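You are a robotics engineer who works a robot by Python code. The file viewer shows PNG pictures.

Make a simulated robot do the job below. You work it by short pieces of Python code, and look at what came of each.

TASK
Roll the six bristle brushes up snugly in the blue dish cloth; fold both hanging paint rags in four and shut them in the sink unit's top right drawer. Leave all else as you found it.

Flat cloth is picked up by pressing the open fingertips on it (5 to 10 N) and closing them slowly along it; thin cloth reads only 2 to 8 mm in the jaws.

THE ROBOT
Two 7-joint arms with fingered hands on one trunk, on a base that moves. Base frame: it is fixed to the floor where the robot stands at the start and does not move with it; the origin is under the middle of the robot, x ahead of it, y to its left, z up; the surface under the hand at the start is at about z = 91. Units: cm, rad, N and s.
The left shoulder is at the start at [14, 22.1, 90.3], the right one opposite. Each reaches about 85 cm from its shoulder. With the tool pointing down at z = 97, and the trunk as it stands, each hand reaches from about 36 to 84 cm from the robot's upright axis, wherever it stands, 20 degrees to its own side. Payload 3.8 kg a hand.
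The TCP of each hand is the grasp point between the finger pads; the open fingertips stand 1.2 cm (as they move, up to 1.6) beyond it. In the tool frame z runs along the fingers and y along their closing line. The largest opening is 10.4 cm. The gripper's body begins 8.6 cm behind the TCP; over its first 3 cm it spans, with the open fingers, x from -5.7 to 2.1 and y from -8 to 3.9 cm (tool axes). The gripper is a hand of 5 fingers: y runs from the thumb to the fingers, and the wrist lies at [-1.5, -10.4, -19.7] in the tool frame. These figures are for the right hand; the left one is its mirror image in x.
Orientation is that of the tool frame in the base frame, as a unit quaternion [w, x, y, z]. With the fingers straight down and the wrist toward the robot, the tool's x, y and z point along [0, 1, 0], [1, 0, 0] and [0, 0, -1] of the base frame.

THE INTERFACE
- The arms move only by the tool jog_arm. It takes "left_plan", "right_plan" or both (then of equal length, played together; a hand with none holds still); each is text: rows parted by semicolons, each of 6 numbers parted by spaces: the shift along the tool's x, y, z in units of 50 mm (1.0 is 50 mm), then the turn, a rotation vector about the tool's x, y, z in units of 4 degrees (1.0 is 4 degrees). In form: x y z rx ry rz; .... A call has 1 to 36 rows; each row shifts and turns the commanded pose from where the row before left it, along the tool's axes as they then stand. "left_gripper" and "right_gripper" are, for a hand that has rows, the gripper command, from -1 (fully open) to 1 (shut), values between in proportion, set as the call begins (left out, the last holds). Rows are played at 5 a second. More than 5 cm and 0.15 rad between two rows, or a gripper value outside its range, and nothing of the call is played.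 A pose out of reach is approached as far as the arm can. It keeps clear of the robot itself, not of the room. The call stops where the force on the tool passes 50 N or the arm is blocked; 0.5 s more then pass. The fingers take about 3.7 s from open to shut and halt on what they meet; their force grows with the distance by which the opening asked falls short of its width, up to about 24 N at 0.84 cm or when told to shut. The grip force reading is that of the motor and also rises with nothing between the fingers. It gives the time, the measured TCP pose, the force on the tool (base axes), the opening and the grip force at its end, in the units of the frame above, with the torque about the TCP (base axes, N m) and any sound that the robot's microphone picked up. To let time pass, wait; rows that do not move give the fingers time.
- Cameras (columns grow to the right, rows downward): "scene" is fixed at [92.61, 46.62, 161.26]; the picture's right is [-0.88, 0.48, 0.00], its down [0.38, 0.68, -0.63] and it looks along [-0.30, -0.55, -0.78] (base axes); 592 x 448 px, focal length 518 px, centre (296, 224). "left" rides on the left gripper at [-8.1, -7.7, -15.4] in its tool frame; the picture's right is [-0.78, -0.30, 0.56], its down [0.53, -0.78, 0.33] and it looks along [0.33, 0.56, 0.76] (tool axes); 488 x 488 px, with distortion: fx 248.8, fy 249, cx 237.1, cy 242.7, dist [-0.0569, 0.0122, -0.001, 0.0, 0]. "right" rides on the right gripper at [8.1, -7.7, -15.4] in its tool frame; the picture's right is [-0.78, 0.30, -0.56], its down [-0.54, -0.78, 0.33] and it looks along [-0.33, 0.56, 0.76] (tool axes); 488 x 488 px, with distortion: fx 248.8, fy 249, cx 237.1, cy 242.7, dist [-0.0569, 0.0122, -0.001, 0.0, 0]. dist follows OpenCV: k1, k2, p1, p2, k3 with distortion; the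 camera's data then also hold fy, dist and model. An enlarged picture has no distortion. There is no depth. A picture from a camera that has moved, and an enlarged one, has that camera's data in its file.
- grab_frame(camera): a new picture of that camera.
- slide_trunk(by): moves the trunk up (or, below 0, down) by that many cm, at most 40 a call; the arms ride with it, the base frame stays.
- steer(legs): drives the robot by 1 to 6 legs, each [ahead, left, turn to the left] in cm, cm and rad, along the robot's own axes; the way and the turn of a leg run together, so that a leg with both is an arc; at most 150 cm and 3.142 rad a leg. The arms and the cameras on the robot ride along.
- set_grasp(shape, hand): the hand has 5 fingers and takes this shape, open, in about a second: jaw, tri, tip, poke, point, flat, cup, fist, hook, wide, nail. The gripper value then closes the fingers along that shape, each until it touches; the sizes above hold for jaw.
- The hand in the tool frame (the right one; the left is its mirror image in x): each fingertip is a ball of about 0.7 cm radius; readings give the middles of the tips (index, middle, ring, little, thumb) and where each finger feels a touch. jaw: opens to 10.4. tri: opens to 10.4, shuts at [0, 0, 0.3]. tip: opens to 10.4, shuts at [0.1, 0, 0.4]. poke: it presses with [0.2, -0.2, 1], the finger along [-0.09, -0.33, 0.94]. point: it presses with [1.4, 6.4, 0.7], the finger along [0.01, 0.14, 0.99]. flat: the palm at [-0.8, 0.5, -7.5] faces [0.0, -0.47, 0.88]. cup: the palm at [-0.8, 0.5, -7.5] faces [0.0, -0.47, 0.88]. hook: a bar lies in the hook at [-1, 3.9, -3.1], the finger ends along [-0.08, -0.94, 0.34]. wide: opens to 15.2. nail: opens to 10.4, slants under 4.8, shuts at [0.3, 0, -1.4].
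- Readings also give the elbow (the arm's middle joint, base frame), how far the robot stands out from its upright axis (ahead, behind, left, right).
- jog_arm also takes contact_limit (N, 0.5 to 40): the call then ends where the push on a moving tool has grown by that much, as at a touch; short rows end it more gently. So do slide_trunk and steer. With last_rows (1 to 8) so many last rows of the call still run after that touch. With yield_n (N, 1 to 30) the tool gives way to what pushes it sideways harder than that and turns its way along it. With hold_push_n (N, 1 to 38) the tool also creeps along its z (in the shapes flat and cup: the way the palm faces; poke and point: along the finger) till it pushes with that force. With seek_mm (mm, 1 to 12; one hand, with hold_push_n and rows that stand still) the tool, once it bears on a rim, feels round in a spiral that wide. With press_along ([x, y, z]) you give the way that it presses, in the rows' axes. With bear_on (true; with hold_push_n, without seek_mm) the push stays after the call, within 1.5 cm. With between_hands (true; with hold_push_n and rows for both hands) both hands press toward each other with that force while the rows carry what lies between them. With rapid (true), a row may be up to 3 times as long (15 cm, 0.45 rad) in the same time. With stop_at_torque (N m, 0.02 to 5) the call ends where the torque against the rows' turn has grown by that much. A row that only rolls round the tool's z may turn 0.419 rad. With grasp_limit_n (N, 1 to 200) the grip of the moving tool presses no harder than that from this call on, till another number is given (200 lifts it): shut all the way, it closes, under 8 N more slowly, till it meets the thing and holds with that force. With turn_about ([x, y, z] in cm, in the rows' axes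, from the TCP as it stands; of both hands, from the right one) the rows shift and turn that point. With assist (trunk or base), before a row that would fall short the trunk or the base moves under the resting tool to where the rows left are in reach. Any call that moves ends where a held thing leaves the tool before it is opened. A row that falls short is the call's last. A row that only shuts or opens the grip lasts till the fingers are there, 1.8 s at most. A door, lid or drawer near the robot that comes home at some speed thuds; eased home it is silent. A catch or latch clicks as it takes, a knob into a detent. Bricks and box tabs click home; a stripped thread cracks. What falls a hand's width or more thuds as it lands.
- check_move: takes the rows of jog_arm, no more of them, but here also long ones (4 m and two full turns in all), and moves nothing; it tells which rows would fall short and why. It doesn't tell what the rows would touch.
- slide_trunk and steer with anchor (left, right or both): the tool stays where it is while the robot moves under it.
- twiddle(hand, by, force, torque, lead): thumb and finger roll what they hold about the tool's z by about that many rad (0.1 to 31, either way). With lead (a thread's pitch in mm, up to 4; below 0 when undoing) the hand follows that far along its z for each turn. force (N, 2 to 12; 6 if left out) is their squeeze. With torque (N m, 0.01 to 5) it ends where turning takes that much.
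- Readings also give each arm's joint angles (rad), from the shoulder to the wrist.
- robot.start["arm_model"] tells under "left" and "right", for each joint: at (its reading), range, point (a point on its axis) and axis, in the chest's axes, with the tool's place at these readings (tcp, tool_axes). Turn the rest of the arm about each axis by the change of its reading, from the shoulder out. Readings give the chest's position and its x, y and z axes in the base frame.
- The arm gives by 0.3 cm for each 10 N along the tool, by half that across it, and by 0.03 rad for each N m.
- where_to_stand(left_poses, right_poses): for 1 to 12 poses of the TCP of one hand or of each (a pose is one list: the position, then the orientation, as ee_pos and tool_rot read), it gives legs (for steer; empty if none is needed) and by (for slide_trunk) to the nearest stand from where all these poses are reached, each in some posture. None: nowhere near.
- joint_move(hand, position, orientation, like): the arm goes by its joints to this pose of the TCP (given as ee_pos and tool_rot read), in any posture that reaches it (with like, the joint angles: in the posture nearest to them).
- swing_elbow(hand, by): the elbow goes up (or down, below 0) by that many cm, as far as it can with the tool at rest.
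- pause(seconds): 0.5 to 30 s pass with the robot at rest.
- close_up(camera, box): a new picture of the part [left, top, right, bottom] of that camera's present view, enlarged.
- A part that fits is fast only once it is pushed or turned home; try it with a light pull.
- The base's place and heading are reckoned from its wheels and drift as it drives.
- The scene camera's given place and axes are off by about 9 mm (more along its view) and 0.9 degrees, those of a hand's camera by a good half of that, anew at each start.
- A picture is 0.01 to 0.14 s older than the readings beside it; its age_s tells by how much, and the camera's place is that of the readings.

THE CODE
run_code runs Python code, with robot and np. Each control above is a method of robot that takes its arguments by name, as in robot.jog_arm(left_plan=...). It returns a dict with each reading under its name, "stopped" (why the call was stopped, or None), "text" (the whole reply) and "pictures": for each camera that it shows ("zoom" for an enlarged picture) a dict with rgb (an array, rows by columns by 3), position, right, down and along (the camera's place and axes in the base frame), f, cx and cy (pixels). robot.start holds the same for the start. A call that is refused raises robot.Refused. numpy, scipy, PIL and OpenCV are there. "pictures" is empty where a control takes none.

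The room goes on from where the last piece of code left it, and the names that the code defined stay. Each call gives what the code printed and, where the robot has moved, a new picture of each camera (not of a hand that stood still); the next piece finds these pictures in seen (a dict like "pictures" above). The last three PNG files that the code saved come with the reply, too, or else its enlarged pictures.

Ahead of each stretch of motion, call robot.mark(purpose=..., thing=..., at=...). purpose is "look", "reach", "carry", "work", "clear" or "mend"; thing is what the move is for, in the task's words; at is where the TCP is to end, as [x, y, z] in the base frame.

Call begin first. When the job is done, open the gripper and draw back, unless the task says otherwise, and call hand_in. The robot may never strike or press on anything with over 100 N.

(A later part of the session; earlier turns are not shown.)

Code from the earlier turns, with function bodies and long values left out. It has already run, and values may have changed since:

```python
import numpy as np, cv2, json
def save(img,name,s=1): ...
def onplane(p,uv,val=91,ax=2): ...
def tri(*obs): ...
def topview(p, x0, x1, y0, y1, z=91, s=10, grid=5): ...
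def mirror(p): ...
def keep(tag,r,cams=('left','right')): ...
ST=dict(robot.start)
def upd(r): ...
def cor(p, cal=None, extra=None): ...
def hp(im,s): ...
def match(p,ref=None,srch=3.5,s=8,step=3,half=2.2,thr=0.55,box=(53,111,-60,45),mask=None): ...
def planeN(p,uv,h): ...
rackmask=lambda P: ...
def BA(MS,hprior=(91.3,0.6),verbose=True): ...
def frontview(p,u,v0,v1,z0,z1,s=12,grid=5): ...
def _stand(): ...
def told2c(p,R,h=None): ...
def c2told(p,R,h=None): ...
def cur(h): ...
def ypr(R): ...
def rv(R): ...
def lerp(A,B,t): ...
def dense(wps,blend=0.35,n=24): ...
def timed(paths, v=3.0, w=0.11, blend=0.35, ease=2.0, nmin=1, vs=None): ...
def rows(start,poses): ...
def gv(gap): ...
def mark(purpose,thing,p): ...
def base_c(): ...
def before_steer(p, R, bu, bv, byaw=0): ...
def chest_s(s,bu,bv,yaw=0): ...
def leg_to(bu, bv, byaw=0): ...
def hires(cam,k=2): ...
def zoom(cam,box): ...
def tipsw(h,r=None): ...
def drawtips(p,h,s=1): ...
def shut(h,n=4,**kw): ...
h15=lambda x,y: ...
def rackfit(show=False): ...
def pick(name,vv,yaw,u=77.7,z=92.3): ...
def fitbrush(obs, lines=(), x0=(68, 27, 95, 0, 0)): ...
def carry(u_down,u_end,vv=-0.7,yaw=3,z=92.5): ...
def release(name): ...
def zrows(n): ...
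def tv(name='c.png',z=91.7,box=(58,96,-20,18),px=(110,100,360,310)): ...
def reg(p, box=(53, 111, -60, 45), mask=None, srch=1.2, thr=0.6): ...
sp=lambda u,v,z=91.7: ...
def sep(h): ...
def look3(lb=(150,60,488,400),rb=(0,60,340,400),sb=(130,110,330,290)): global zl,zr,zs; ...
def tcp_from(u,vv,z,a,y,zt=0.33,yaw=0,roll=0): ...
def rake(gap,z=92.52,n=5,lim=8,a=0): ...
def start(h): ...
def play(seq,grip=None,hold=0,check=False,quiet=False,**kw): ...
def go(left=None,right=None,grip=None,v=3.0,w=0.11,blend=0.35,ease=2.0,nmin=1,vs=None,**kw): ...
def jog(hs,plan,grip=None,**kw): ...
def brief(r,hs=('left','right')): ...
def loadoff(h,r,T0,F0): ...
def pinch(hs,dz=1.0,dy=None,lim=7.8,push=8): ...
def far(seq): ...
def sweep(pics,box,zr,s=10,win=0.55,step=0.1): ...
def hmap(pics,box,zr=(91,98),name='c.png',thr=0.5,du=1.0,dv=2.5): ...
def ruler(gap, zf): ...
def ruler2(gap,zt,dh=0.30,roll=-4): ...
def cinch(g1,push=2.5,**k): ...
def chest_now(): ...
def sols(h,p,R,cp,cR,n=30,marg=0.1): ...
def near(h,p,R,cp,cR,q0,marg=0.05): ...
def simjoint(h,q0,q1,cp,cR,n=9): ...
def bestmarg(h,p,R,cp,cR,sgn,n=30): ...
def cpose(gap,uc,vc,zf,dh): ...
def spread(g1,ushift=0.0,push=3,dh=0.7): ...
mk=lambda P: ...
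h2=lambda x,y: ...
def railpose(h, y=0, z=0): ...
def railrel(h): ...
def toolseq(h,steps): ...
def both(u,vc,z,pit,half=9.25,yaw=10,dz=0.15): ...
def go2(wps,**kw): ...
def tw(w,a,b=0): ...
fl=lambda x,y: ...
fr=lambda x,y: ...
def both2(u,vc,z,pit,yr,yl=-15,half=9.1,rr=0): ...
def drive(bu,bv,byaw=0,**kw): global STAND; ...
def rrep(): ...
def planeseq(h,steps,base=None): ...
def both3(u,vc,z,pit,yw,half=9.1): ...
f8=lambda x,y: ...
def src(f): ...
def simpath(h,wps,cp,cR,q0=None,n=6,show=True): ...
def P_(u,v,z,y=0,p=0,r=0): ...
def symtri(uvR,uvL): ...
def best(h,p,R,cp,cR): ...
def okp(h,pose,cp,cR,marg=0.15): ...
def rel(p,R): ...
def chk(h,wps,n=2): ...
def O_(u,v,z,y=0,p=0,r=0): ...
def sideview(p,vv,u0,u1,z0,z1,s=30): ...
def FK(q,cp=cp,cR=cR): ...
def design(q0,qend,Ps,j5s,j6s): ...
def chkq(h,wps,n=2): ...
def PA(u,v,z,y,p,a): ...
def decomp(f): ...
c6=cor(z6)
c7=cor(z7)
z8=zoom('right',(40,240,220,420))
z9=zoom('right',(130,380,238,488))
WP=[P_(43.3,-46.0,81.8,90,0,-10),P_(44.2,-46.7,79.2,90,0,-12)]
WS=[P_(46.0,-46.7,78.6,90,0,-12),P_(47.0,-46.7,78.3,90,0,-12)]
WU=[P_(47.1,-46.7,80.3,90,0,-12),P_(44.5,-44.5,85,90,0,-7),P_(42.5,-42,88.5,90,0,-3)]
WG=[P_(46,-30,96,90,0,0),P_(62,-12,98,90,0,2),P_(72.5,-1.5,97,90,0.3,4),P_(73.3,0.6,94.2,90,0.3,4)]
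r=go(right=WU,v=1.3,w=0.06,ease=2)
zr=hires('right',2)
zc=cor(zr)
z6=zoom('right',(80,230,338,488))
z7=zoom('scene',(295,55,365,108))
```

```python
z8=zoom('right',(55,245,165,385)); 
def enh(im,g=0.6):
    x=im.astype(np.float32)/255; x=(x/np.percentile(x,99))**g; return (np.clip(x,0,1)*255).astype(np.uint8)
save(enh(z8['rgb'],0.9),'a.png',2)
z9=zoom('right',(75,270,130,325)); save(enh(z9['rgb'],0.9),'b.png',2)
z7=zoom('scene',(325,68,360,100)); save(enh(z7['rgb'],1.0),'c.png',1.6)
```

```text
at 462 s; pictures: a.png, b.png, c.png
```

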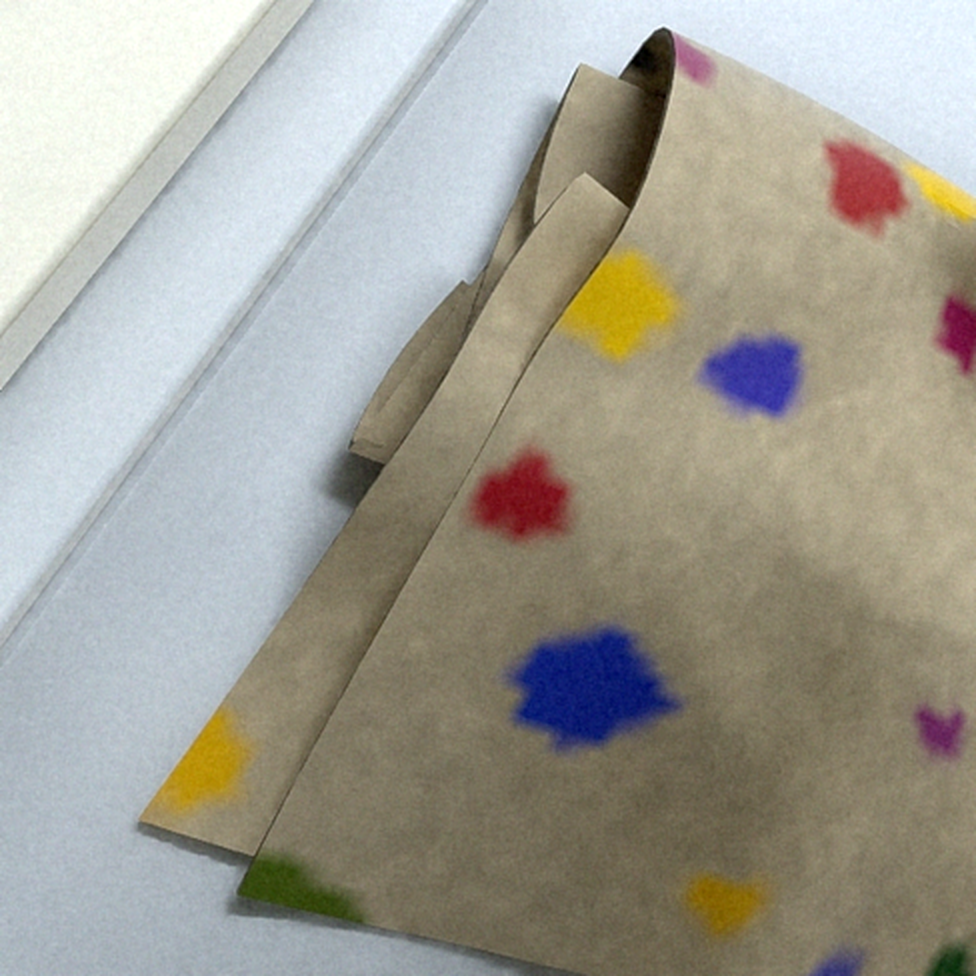

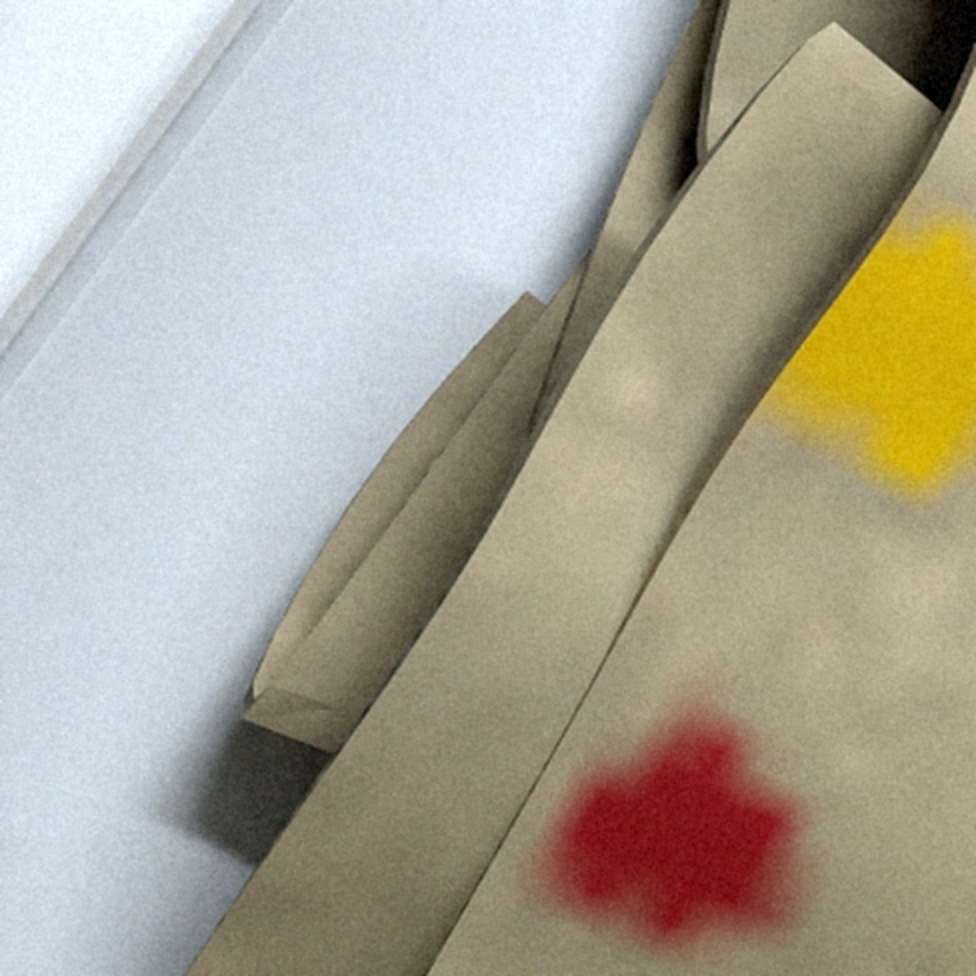

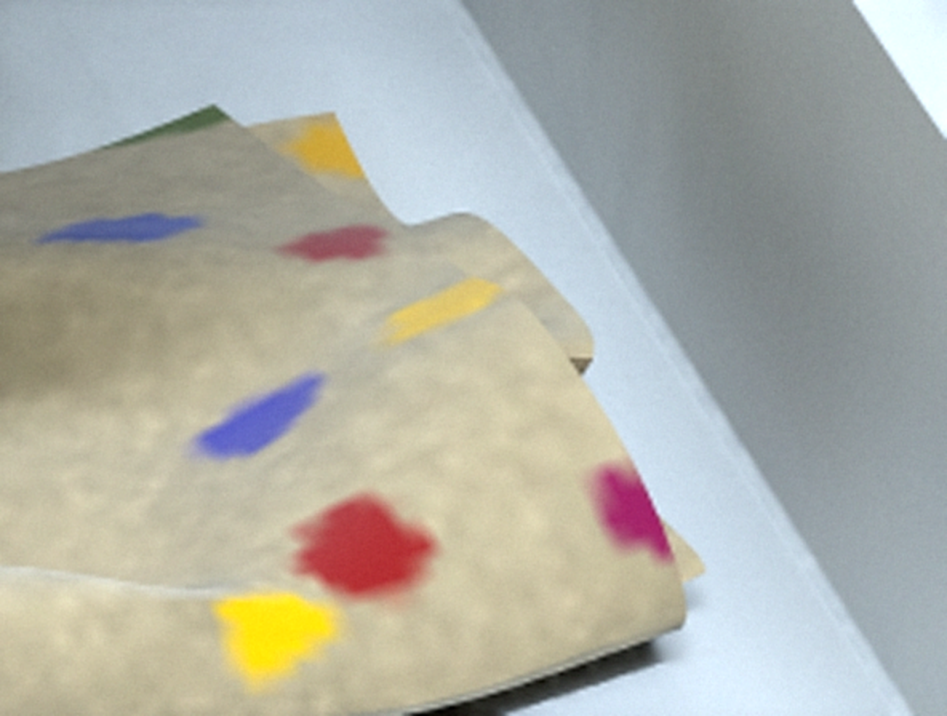

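```python
mark('mend','beige paint rag',np.array([41.4,-38.8,77.2]))
r=go(right=[P_(41.4,-38.9,82,90,0.3,1),P_(41.4,-38.8,78.6,90,0.3,2)],grip={'right':4.2},v=1.3,w=0.06,ease=2)
print(np.round(tipsw('right'),1))
z6=zoom('right',(100,170,338,408)); save(z6['rgb'],'a.png',1.8)
z7=zoom('scene',(295,60,365,113)); save(z7['rgb'],'b.png',1.6)
```

```text
stopped: None t 465.1
  right uvz [ 41.39 -38.72  78.63] ypr [90.2  0.4  2.1] F [ 0.  -0.5 -0.1] gap 3.96 grip 0.1 q [-0.3   1.51 -0.22  1.33 -0.82  1.27  1.01]
[[ 40.8 -35.9  78.3]
 [ 42.5 -35.9  78.2]
 [ 44.2 -36.   78.5]
 [ 45.7 -35.7  79.6]
 [ 41.3 -41.6  78.3]]
at 465 s; pictures: scene, right, a.png, b.png
```

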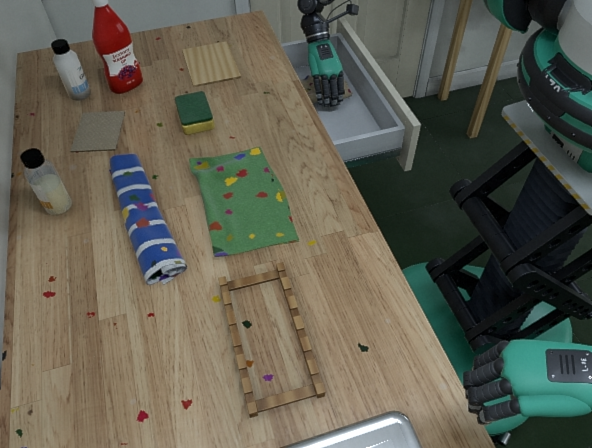

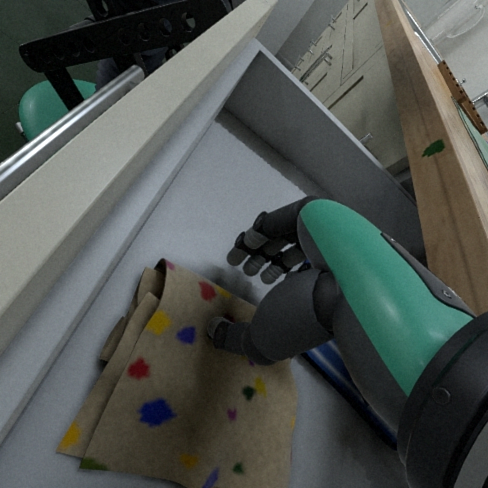

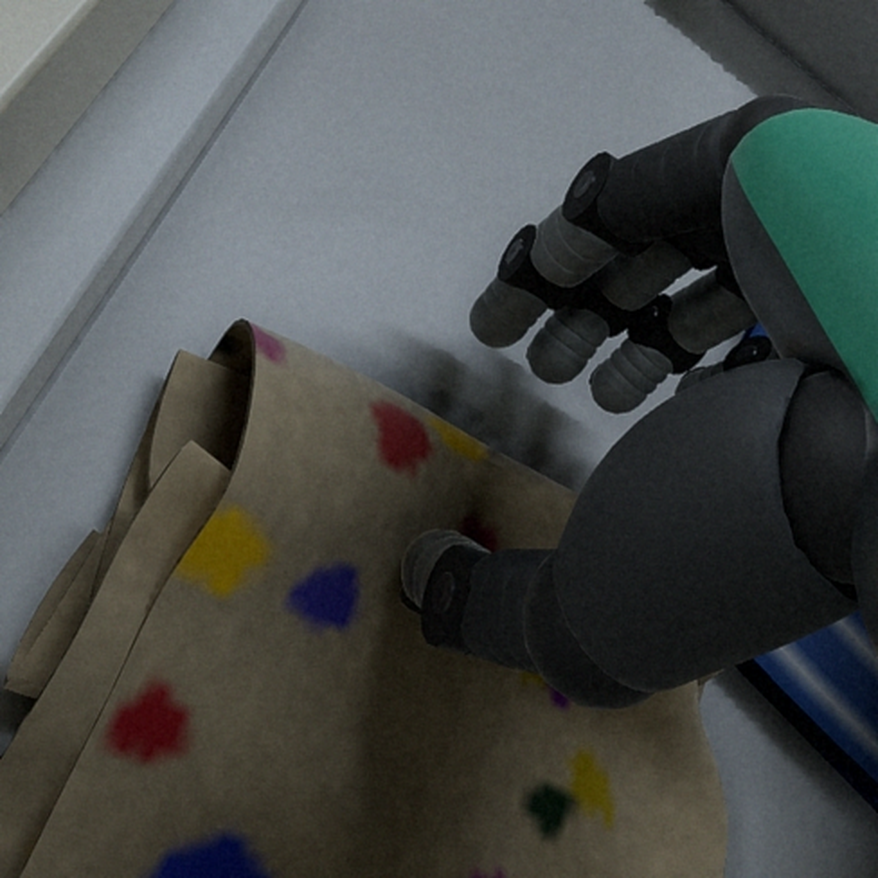

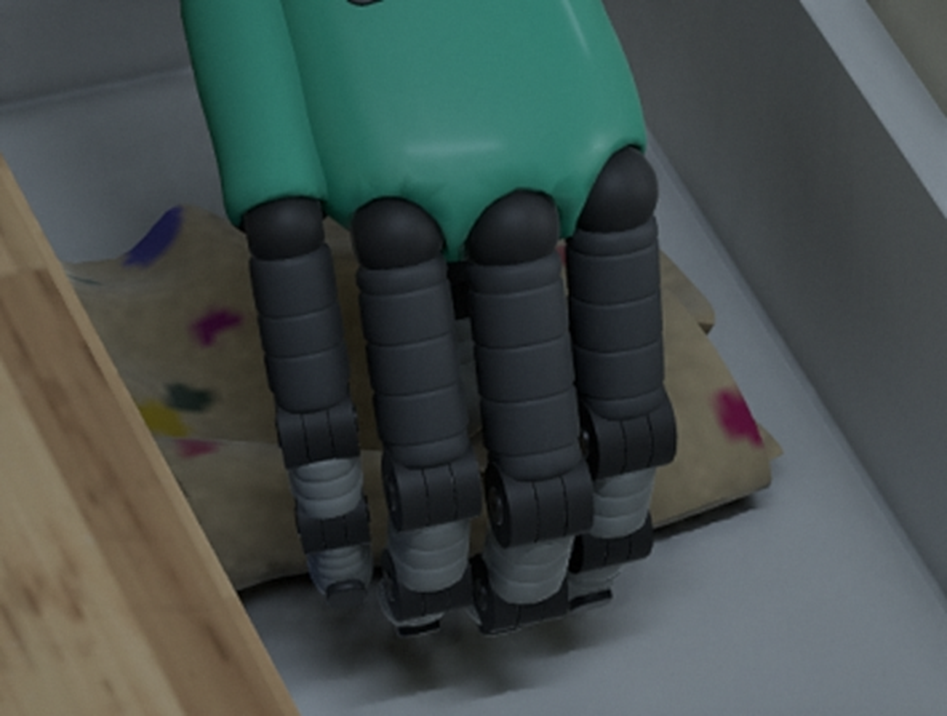

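```python
r=pinch(['right'],dz=1.3,push=6)
r=jog(['right'],zrows(3),grip=0,grasp_limit_n=10,hold_push_n=5)
print(sep('right'),ST['right_fingertips'])
z6=zoom('right',(100,170,338,408)); save(z6['rgb'],'a.png',1.8)
z7=zoom('scene',(295,60,365,113)); save(z7['rgb'],'b.png',1.6)
```

```text
stopped: None t 466.4
  right uvz [ 41.44 -38.81  77.5 ] ypr [90.1 -0.1  2.1] F [-0.6 -0.4  6. ] gap 4.13 grip 0.0 q [-0.22  1.44 -0.24  1.3  -0.92  1.3   1.04]
   > right_mean force: [-0.55, -0.46, 9.2]
load balance (+fingers,-thumb) {'right': np.float64(-1.33)}
stopped: None t 467.3
  right uvz [ 41.39 -38.8   77.45] ypr [90.1 -0.8  2.2] F [-0.6 -0.   4.9] gap 4.18 grip 0.0 q [-0.24  1.45 -0.24  1.32 -0.92  1.28  1.04]
   > right_mean force: [-0.67, 0.13, 4.81]
load balance (+fingers,-thumb) {'right': np.float64(-1.49)}
stopped: None t 468.1
  right uvz [ 41.42 -38.74  77.4 ] ypr [90. -2.  2.] F [-0.2  0.6  4.9] gap 4.25 grip 0.1 q [-0.28  1.48 -0.24  1.35 -0.89  1.23  1.04]
   > right_mean force: [-0.24, 0.69, 4.73]
   > right_touch: [-, [-1.56, 2.62, 1.2], -, -, -]
load balance (+fingers,-thumb) {'right': np.float64(-0.67)}
stopped: None t 469.2
  right uvz [ 41.39 -38.72  77.42] ypr [90.4 -2.5  1.9] F [-0.7  0.5  6.5] gap 4.03 grip 0.1 q [-0.28  1.49 -0.24  1.35 -0.9   1.23  1.05]
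   > right_mean force: [-0.25, 0.39, 6.47]
   > right_touch: [-, [-1.47, 2.53, 1.17], -, -, -]
stopped: None t 472.2
  right uvz [ 41.45 -38.83  77.4 ] ypr [90.4 -2.9  2.1] F [ 0.  -1.   5.6] gap 0.07 grip 7.9 q [-0.27  1.49 -0.24  1.35 -0.91  1.23  1.05]
   > right_mean force: [-0.25, -1.05, 6.14]
{'right': array([1.69, 2.  ])}
stopped: None t 473.1
  right uvz [ 41.39 -38.81  77.44] ypr [90.4 -2.9  2.1] F [-0.2 -0.6  3.8] gap 0.0 grip 9.8 q [-0.28  1.5  -0.24  1.36 -0.9   1.22  1.05]
   > right_mean force: [-0.91, -0.78, 5.8]
[1.78 1.99] [[0.53, 0.05, 0.3], [-1.21, 0.01, 0.38], [-2.7, -0.01, 0.02], [-4.35, 0.23, -1.33], [-0.08, -1.62, 0.29]]
at 473 s; pictures: scene, right, a.png, b.png
```

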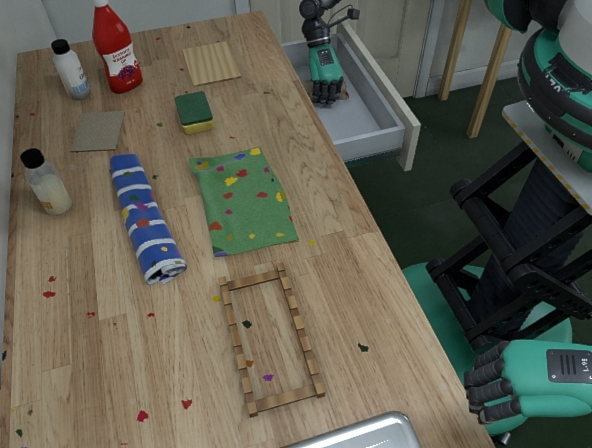

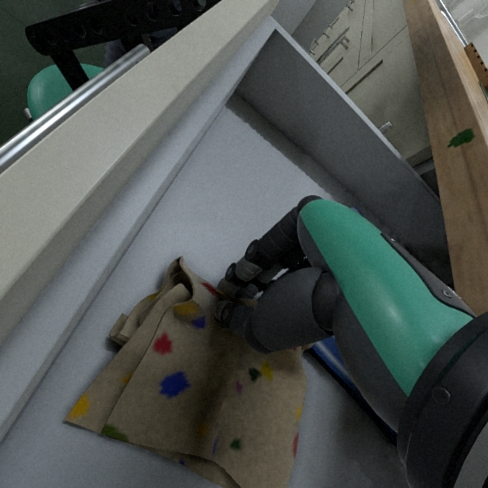

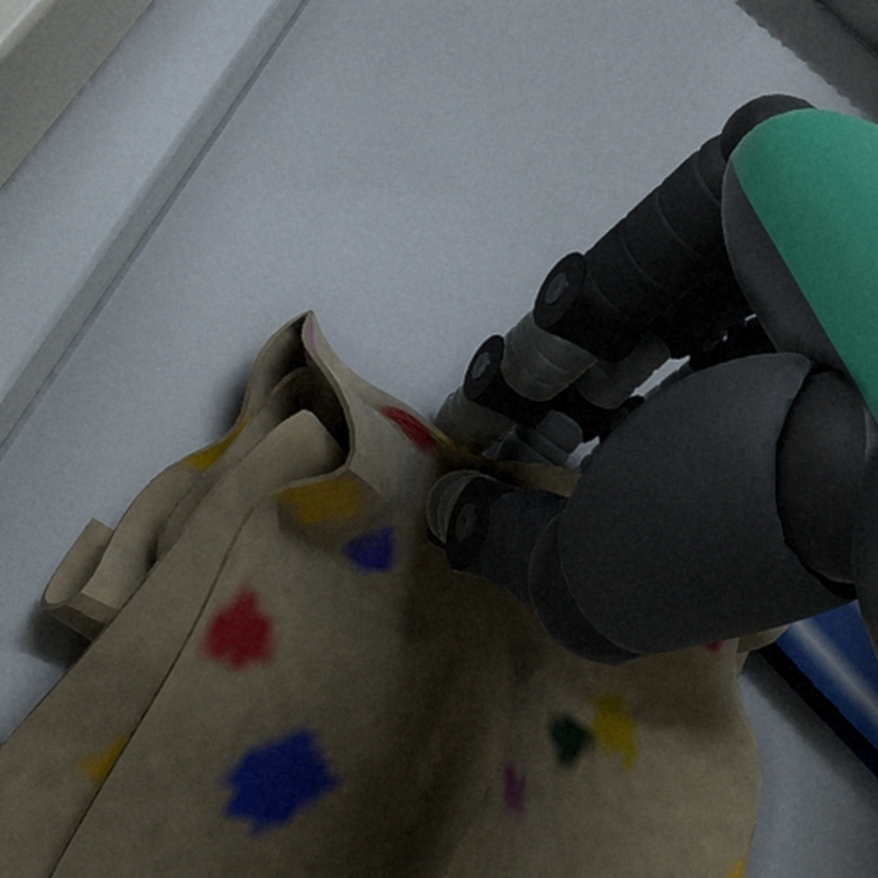

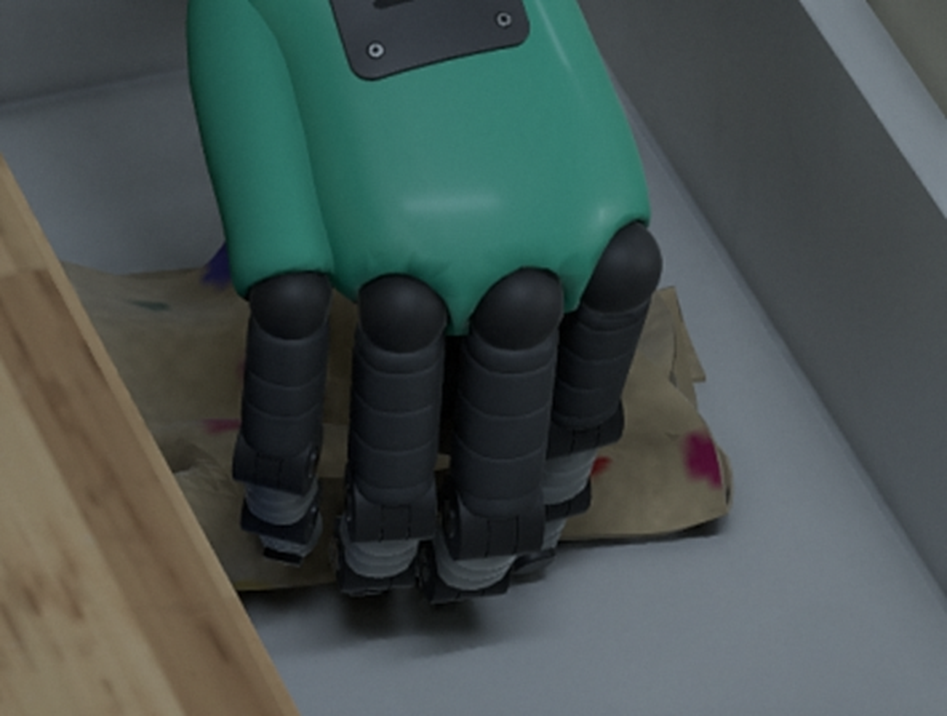

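```python
r=go(right=[P_(41.4,-39.3,79.5,90,-2,1.5),P_(41.4,-41.5,83.5,90,-1,1)],v=0.7,ease=2.0)
print(sep('right'))
z6=zoom('right',(80,190,338,448)); save(enh(z6['rgb'],0.9),'a.png',1.8)
z7=zoom('scene',(295,50,365,103)); save(enh(z7['rgb'],1),'b.png',1.6)
```

```text
stopped: None t 475.6
  right uvz [ 41.35 -41.46  83.29] ypr [89.9 -0.7  0.7] F [-0.1 -0.  -0.3] gap 0.0 grip 9.8 q [-0.27  1.78 -0.46  1.35 -0.48  1.22  0.84]
[1.67 1.85]
at 476 s; pictures: scene, right, a.png, b.png
```

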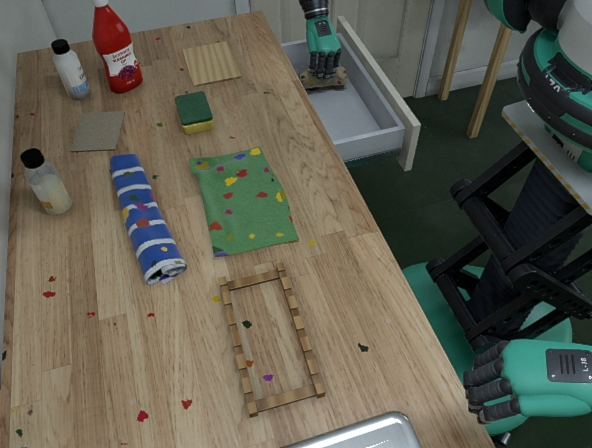

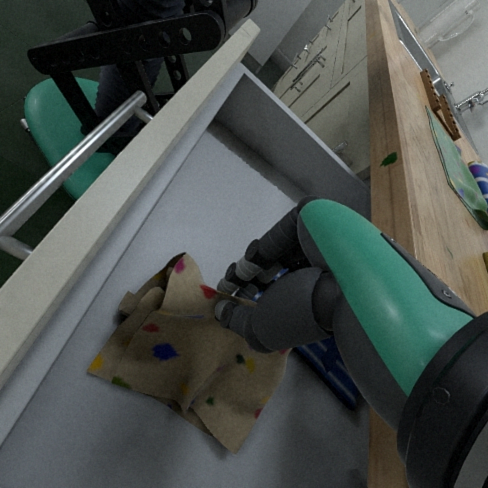

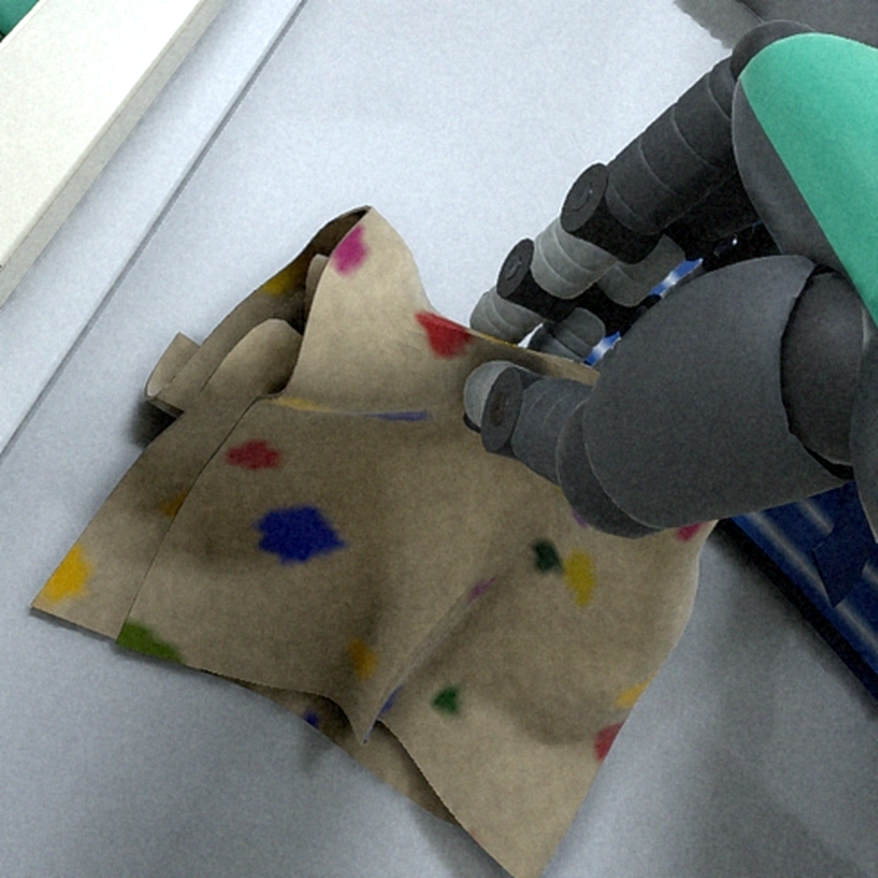

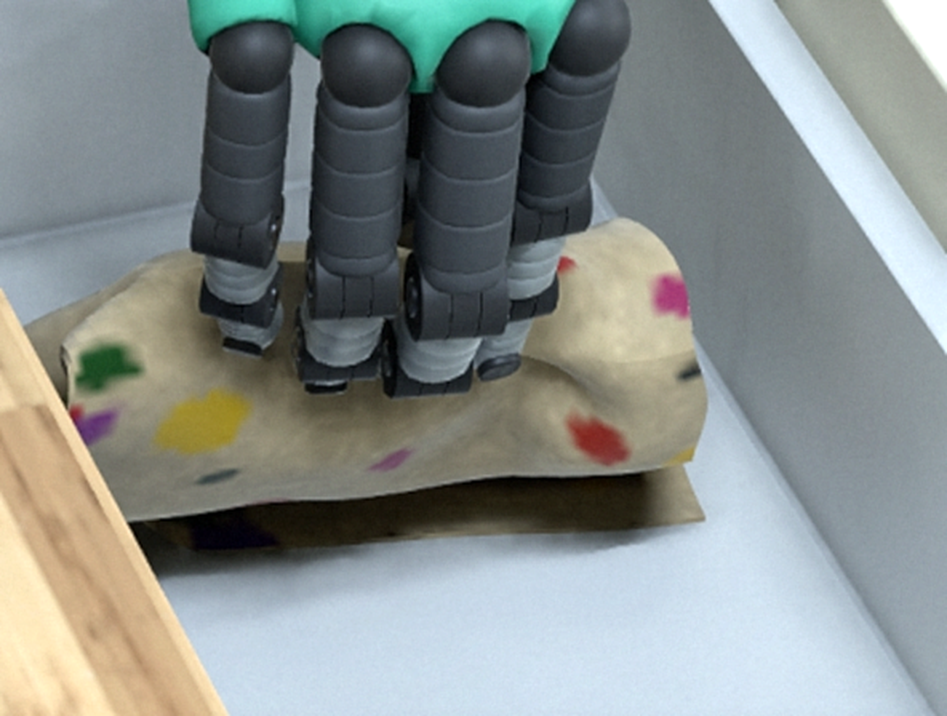

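```python
r=go(right=[P_(41.4,-46,88.5,90,0,0),P_(41.4,-50.5,92.0,90,0,0)],v=0.9,ease=2.0)
print(sep('right'))
z6=zoom('right',(80,190,338,448)); save(enh(z6['rgb'],0.9),'a.png',1.8)
z7=zoom('scene',(275,10,365,85)); save(enh(z7['rgb'],1),'b.png',1.6)
```

```text
(aim and place differ by 0.29 right )
stopped: None t 479.2
  right uvz [ 41.27 -50.52  91.74] ypr [89.9  0.2  0. ] F [-0.2 -0.2 -0.3] gap 0.0 grip 9.5 q [-0.39  1.77 -0.21  0.94 -0.51  1.61  0.75]
[1.67 1.85]
at 479 s; pictures: scene, right, a.png, b.png
```

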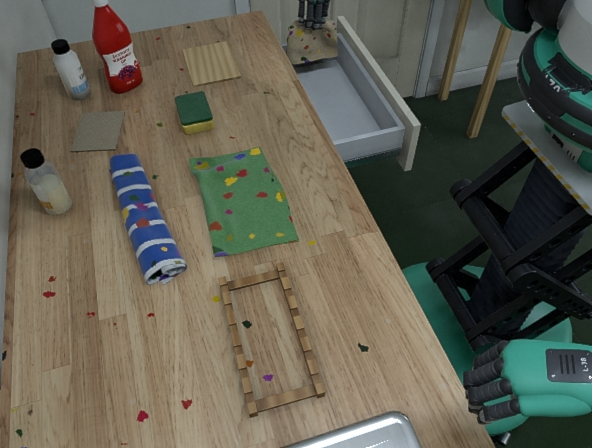

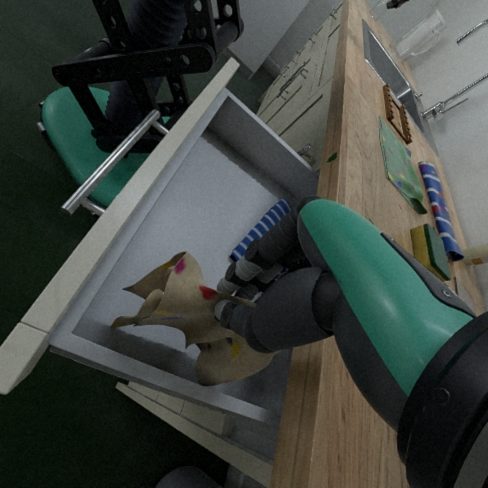

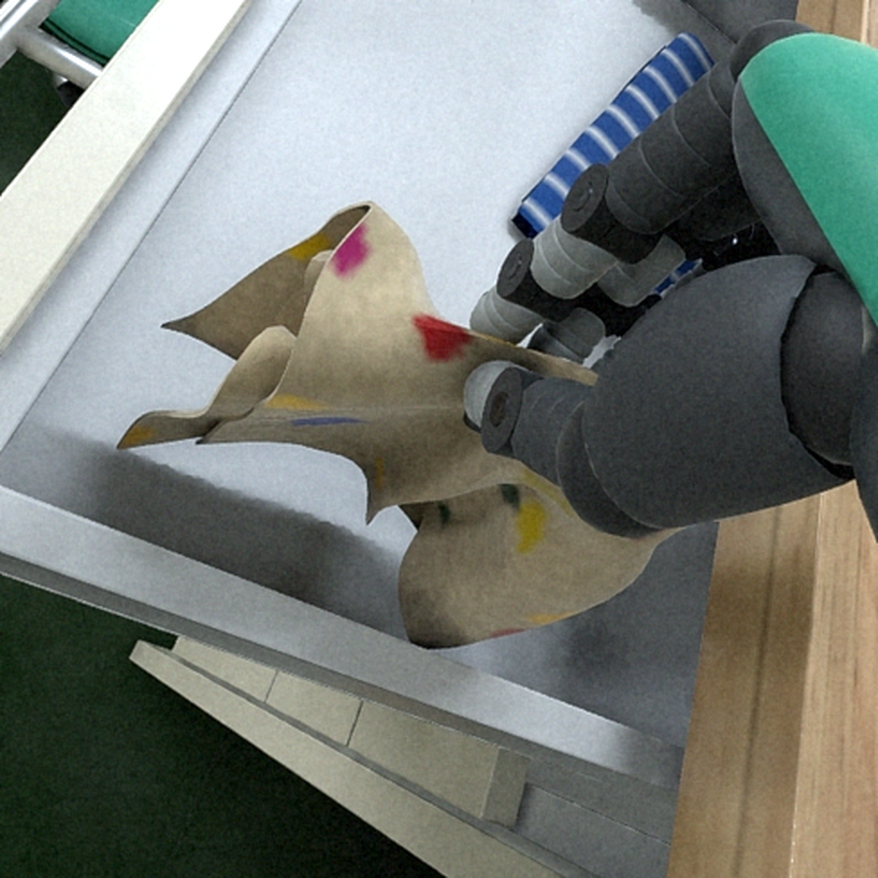

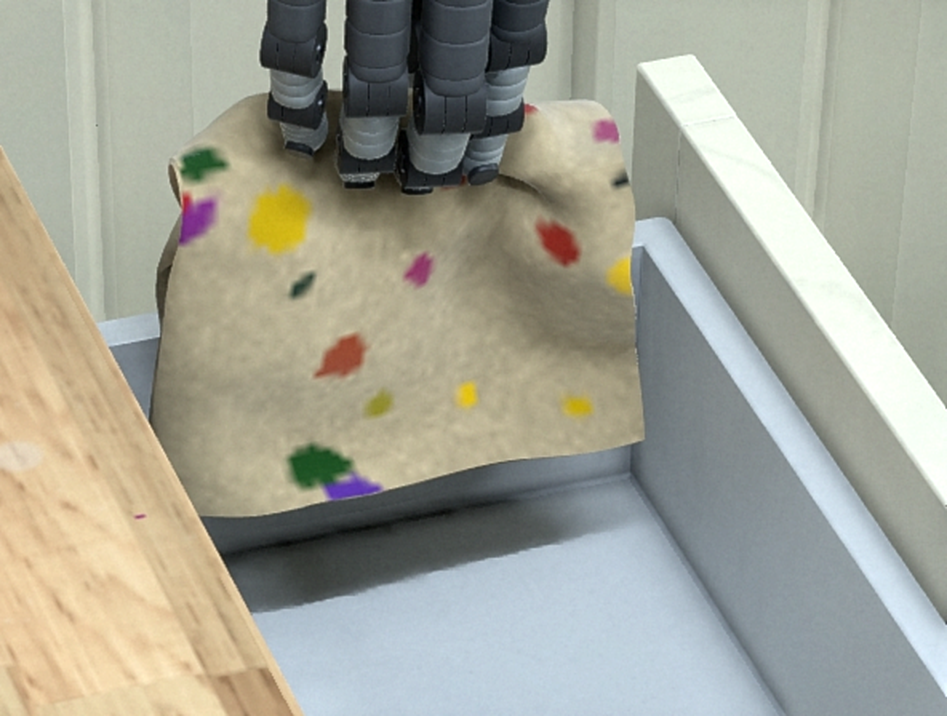

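```python
c6=cor(z6); c7=cor(z7)
print('finger-side near corner',tri((c6,np.array((163,325))/1.8),(c7,np.array((643,440))/1.6)))
print('magenta',tri((c6,np.array((349,250))/1.8),(c7,np.array((605,131))/1.6)))
print('yellow',tri((c6,np.array((310,246))/1.8),(c7,np.array((622,275))/1.6)))
for uv in [(480,463),(350,497),(230,516)]:
    print(uv,[np.round(onplane(c7,np.array(uv)/1.6,vv,1),1) for vv in (-47,-48.5,-50,-51.5)])
for uv in [(118,447),(198,441),(368,523),(425,645)]:
    print(uv,[np.round(onplane(c6,np.array(uv)/1.8,z),1) for z in (80,81.5,83)])
print(np.round(tipsw('right'),1))
```

```text
finger-side near corner (array([ 35.18, -51.17,  80.84]), array([0.24, 0.24]))
magenta (array([ 36.91, -50.62,  90.92]), array([0.31, 0.31]))
yellow (array([ 36.74, -49.43,  87.34]), array([0.26, 0.26]))
(480, 463) [array([ 41.9, -47. ,  84.1]), array([ 41.3, -48.5,  83. ]), array([ 40.8, -50. ,  82. ]), array([ 40.2, -51.5,  80.9])]
(350, 497) [array([ 45.6, -47. ,  83.8]), array([ 45.1, -48.5,  82.8]), array([ 44.6, -50. ,  81.7]), array([ 44.1, -51.5,  80.7])]
(230, 516) [array([ 49., -47.,  84.]), array([ 48.5, -48.5,  82.9]), array([ 48.1, -50. ,  81.9]), array([ 47.7, -51.5,  80.8])]
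(118, 447) [array([ 35.7, -54.5,  80. ]), array([ 35.6, -54.6,  81.5]), array([ 35.4, -54.8,  83. ])]
(198, 441) [array([ 37.7, -53.4,  80. ]), array([ 37.4, -53.7,  81.5]), array([ 37.1, -53.9,  83. ])]
(368, 523) [array([ 43.8, -53.6,  80. ]), array([ 43.2, -53.8,  81.5]), array([ 42.6, -54. ,  83. ])]
(425, 645) [array([ 47.3, -56.2,  80. ]), array([ 46.5, -56.3,  81.5]), array([ 45.7, -56.4,  83. ])]
[[ 40.7 -50.5  91.4]
 [ 42.5 -50.5  91.4]
 [ 44.  -50.5  91.7]
 [ 45.6 -50.3  93.1]
 [ 41.4 -52.   91.5]]
at 479 s; pictures: none, as the robot has not moved
```

```python
mark('mend','beige paint rag',np.array([41.4,-39.7,79.0]))
r=go(right=[P_(41.5,-50.8,88.1,90,0,0),P_(41.5,-47,86.7,90,0,0),P_(41.5,-43,85.0,90,0,0)],v=0.8,ease=1.5,blend=0.3)
z6=zoom('right',(80,190,338,448)); save(enh(z6['rgb'],0.9),'a.png',1.8)
z7=zoom('scene',(285,35,365,100)); save(enh(z7['rgb'],1),'b.png',1.6)
```

```text
stopped: None t 483.0
  right uvz [ 41.63 -43.01  84.95] ypr [89.8  0.2 -0.1] F [-0.  -0.4 -0.6] gap 0.0 grip 9.9 q [-0.27  1.8  -0.46  1.29 -0.43  1.28  0.79]
at 483 s; pictures: scene, right, a.png, b.png
```

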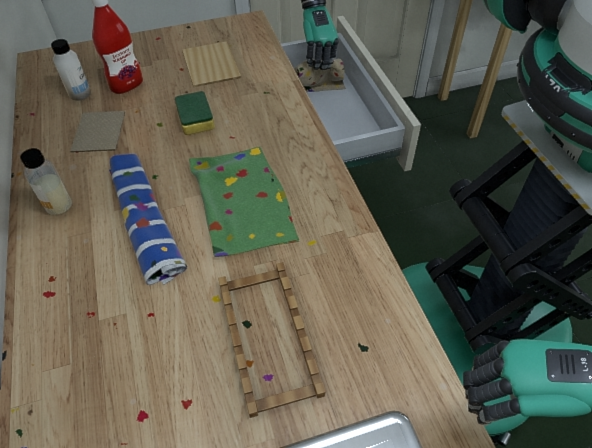

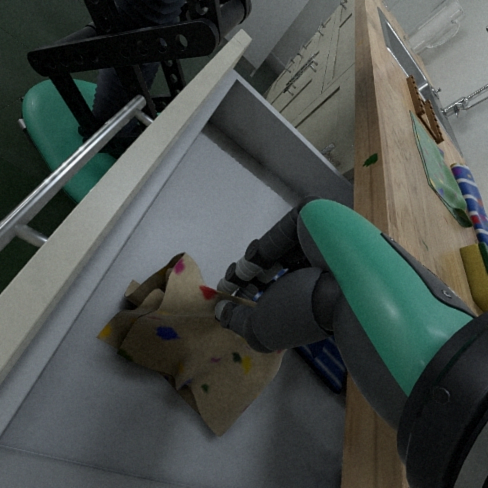

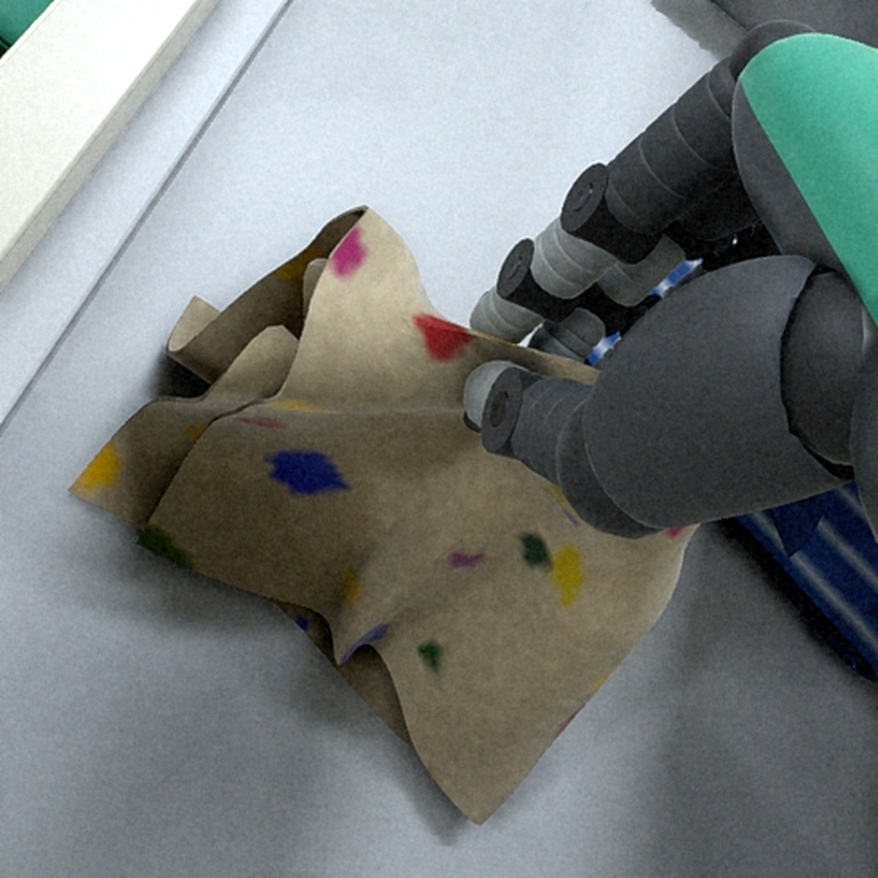

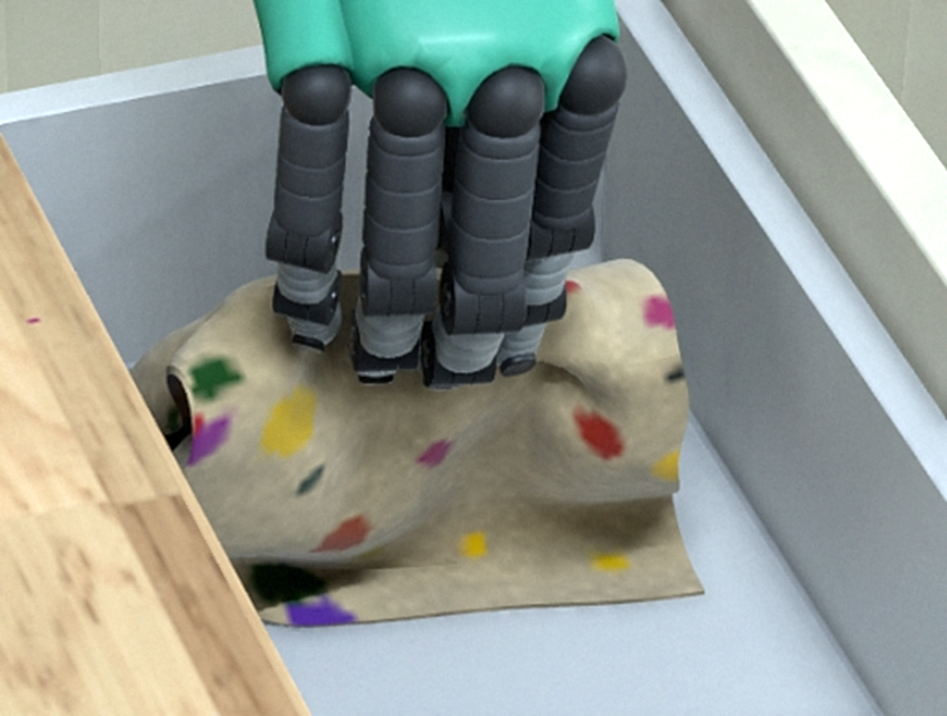

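```python
c6=cor(z6); c7=cor(z7)
print('finger-side near corner',tri((c6,np.array((196,297))/1.8),(c7,np.array((703,593))/1.6)))
for pt_ in (0,-10,-18,-25):
    WP=[P_(41.6,-50,93,90,pt_*0.5,0),P_(41.6,-57,96,90,pt_,0),P_(41.6,-60.5,95,90,pt_,0),P_(41.6,-60.5,90.5,90,pt_,0),P_(41.6,-56.5,87.2,90,pt_*0.7,0),P_(41.6,-52,84.5,90,pt_*0.4,0),P_(41.6,-47,82.3,90,0,0),P_(41.6,-40.3,79.1,90,0,0)]
    print(pt_); chk('right',WP,n=4)
```

```text
finger-side near corner (array([ 35.68, -43.  ,  75.95]), array([0.18, 0.18]))
0
check 32 rows: right hand would fall short: row 8, 9, 10, 11, 12, 14, 16 (row 8: joint 1 at its end (1 is at the shoulder); short by 1.7 cm and 0.0 rad; another posture of the arm reaches the last pose; with assist the robot looks for a place from which the rows are in reach)
-10
check 32 rows: right hand would fall short: row 11, 12, 15 (row 11: joint 1 at its end (1 is at the shoulder); short by 0.4 cm and 0.0 rad; another posture of the arm reaches the last pose; with assist the robot looks for a place from which the rows are in reach)
-18
check 32 rows: every row is in reach
-25
check 32 rows: every row is in reach
at 483 s; pictures: scene
```

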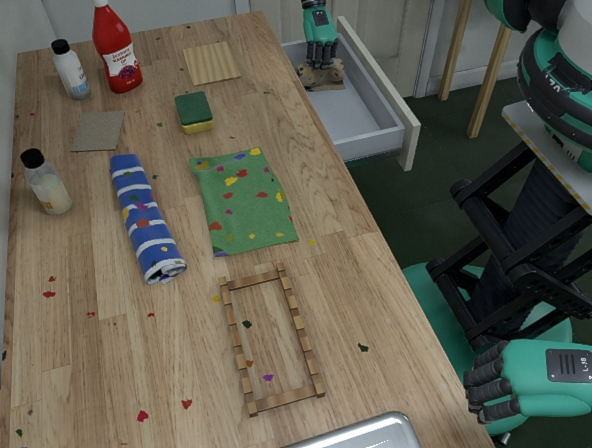

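```python
mark('mend','beige paint rag',np.array([41.6,-60.3,91]))
r=go(right=[P_(41.6,-47,92,90,-8,0),P_(41.6,-54,96.8,90,-18,0),P_(41.6,-60.3,96.0,90,-20,0),P_(41.6,-60.3,91.5,90,-20,0)],v=1.3,w=0.06,ease=2)
print(sep('right'))
z6=zoom('right',(60,170,338,448)); save(enh(z6['rgb'],0.9),'a.png',1.8)
z7=zoom('scene',(270,0,360,75)); save(enh(z7['rgb'],1),'b.png',1.6)
```

```text
stopped: None t 488.3
  right uvz [ 41.65 -60.34  91.47] ypr [ 89.9 -20.1   0.1] F [-0.3  0.  -0.7] gap 0.0 grip 9.9 q [-0.74  1.91 -0.14  0.74 -0.43  1.41  0.61]
[1.67 1.85]
at 489 s; pictures: scene, right, a.png, b.png
```

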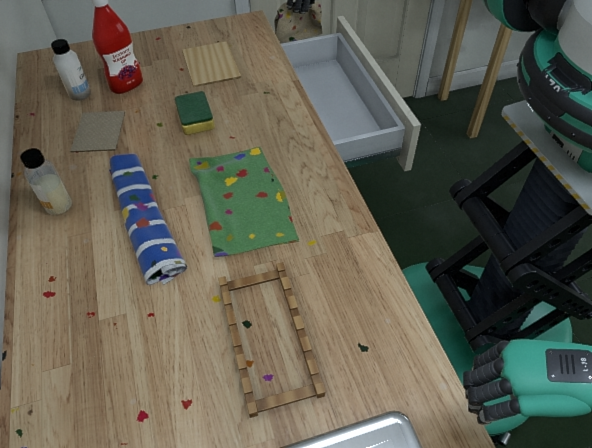

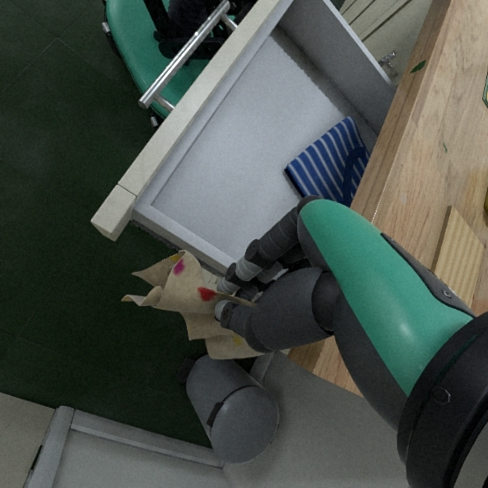

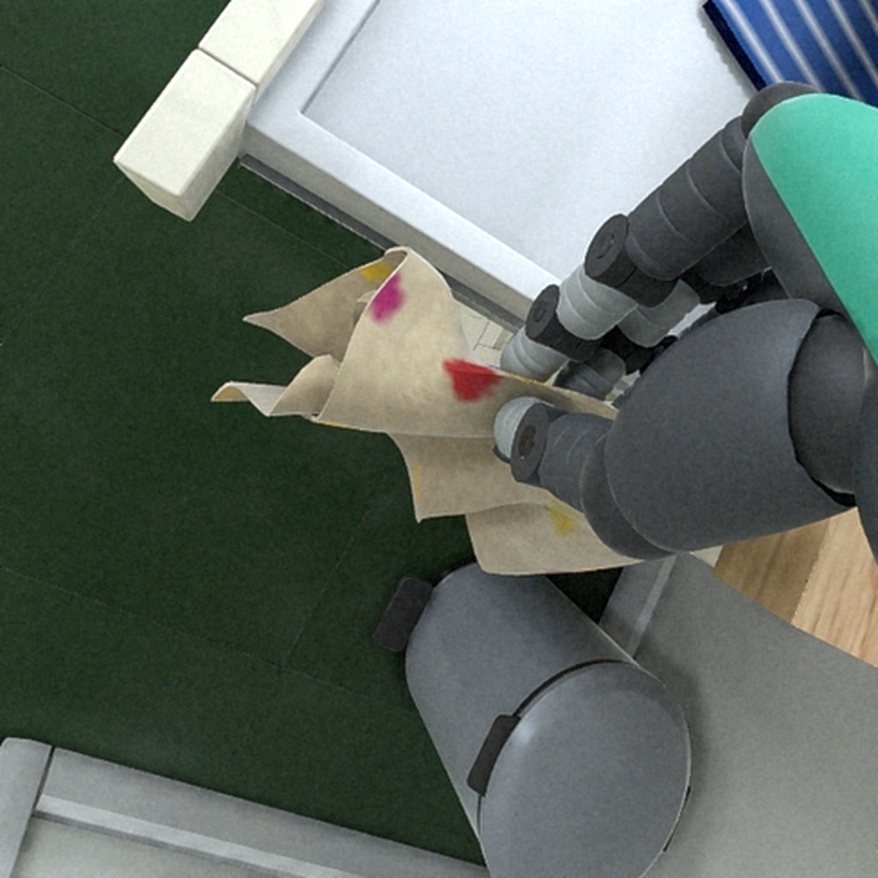

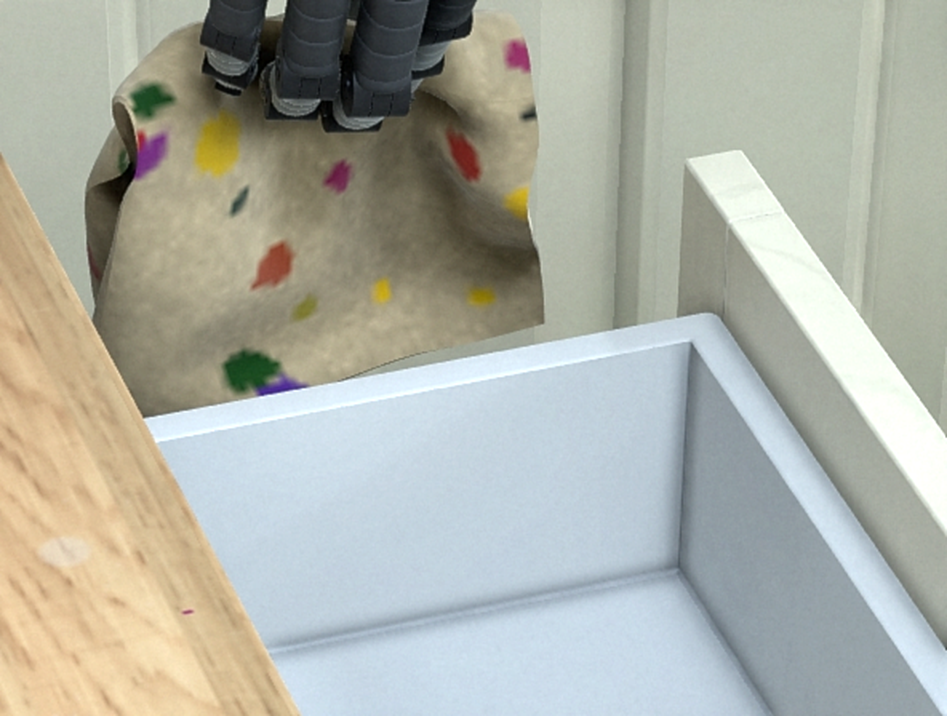

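```python
mark('mend','beige paint rag',np.array([41.5,-40.6,79.0]))
WP=[P_(41.6,-59.3,89.3,90,-20,0),P_(41.6,-56,87.0,90,-20,0),P_(41.6,-52,84.3,90,-19,0),P_(41.6,-47.5,81.8,90,-17,0),P_(41.5,-43.5,80.3,90,-15,0)]
r=go(right=WP,v=0.8,w=0.05,ease=2)
print(sep('right'))
z6=zoom('right',(60,190,358,488)); save(enh(z6['rgb'],0.9),'a.png',1.8)
z7=zoom('scene',(285,35,365,100)); save(enh(z7['rgb'],1),'b.png',1.6)
```

```text
stopped: None t 494.5
  right uvz [ 41.61 -43.44  80.28] ypr [ 89.8 -15.1  -0.3] F [-0.2 -0.2 -0.6] gap 0.0 grip 10.0 q [-0.44  1.92 -0.45  1.48 -0.48  0.89  0.86]
[1.67 1.85]
at 495 s; pictures: scene, right, a.png, b.png
```

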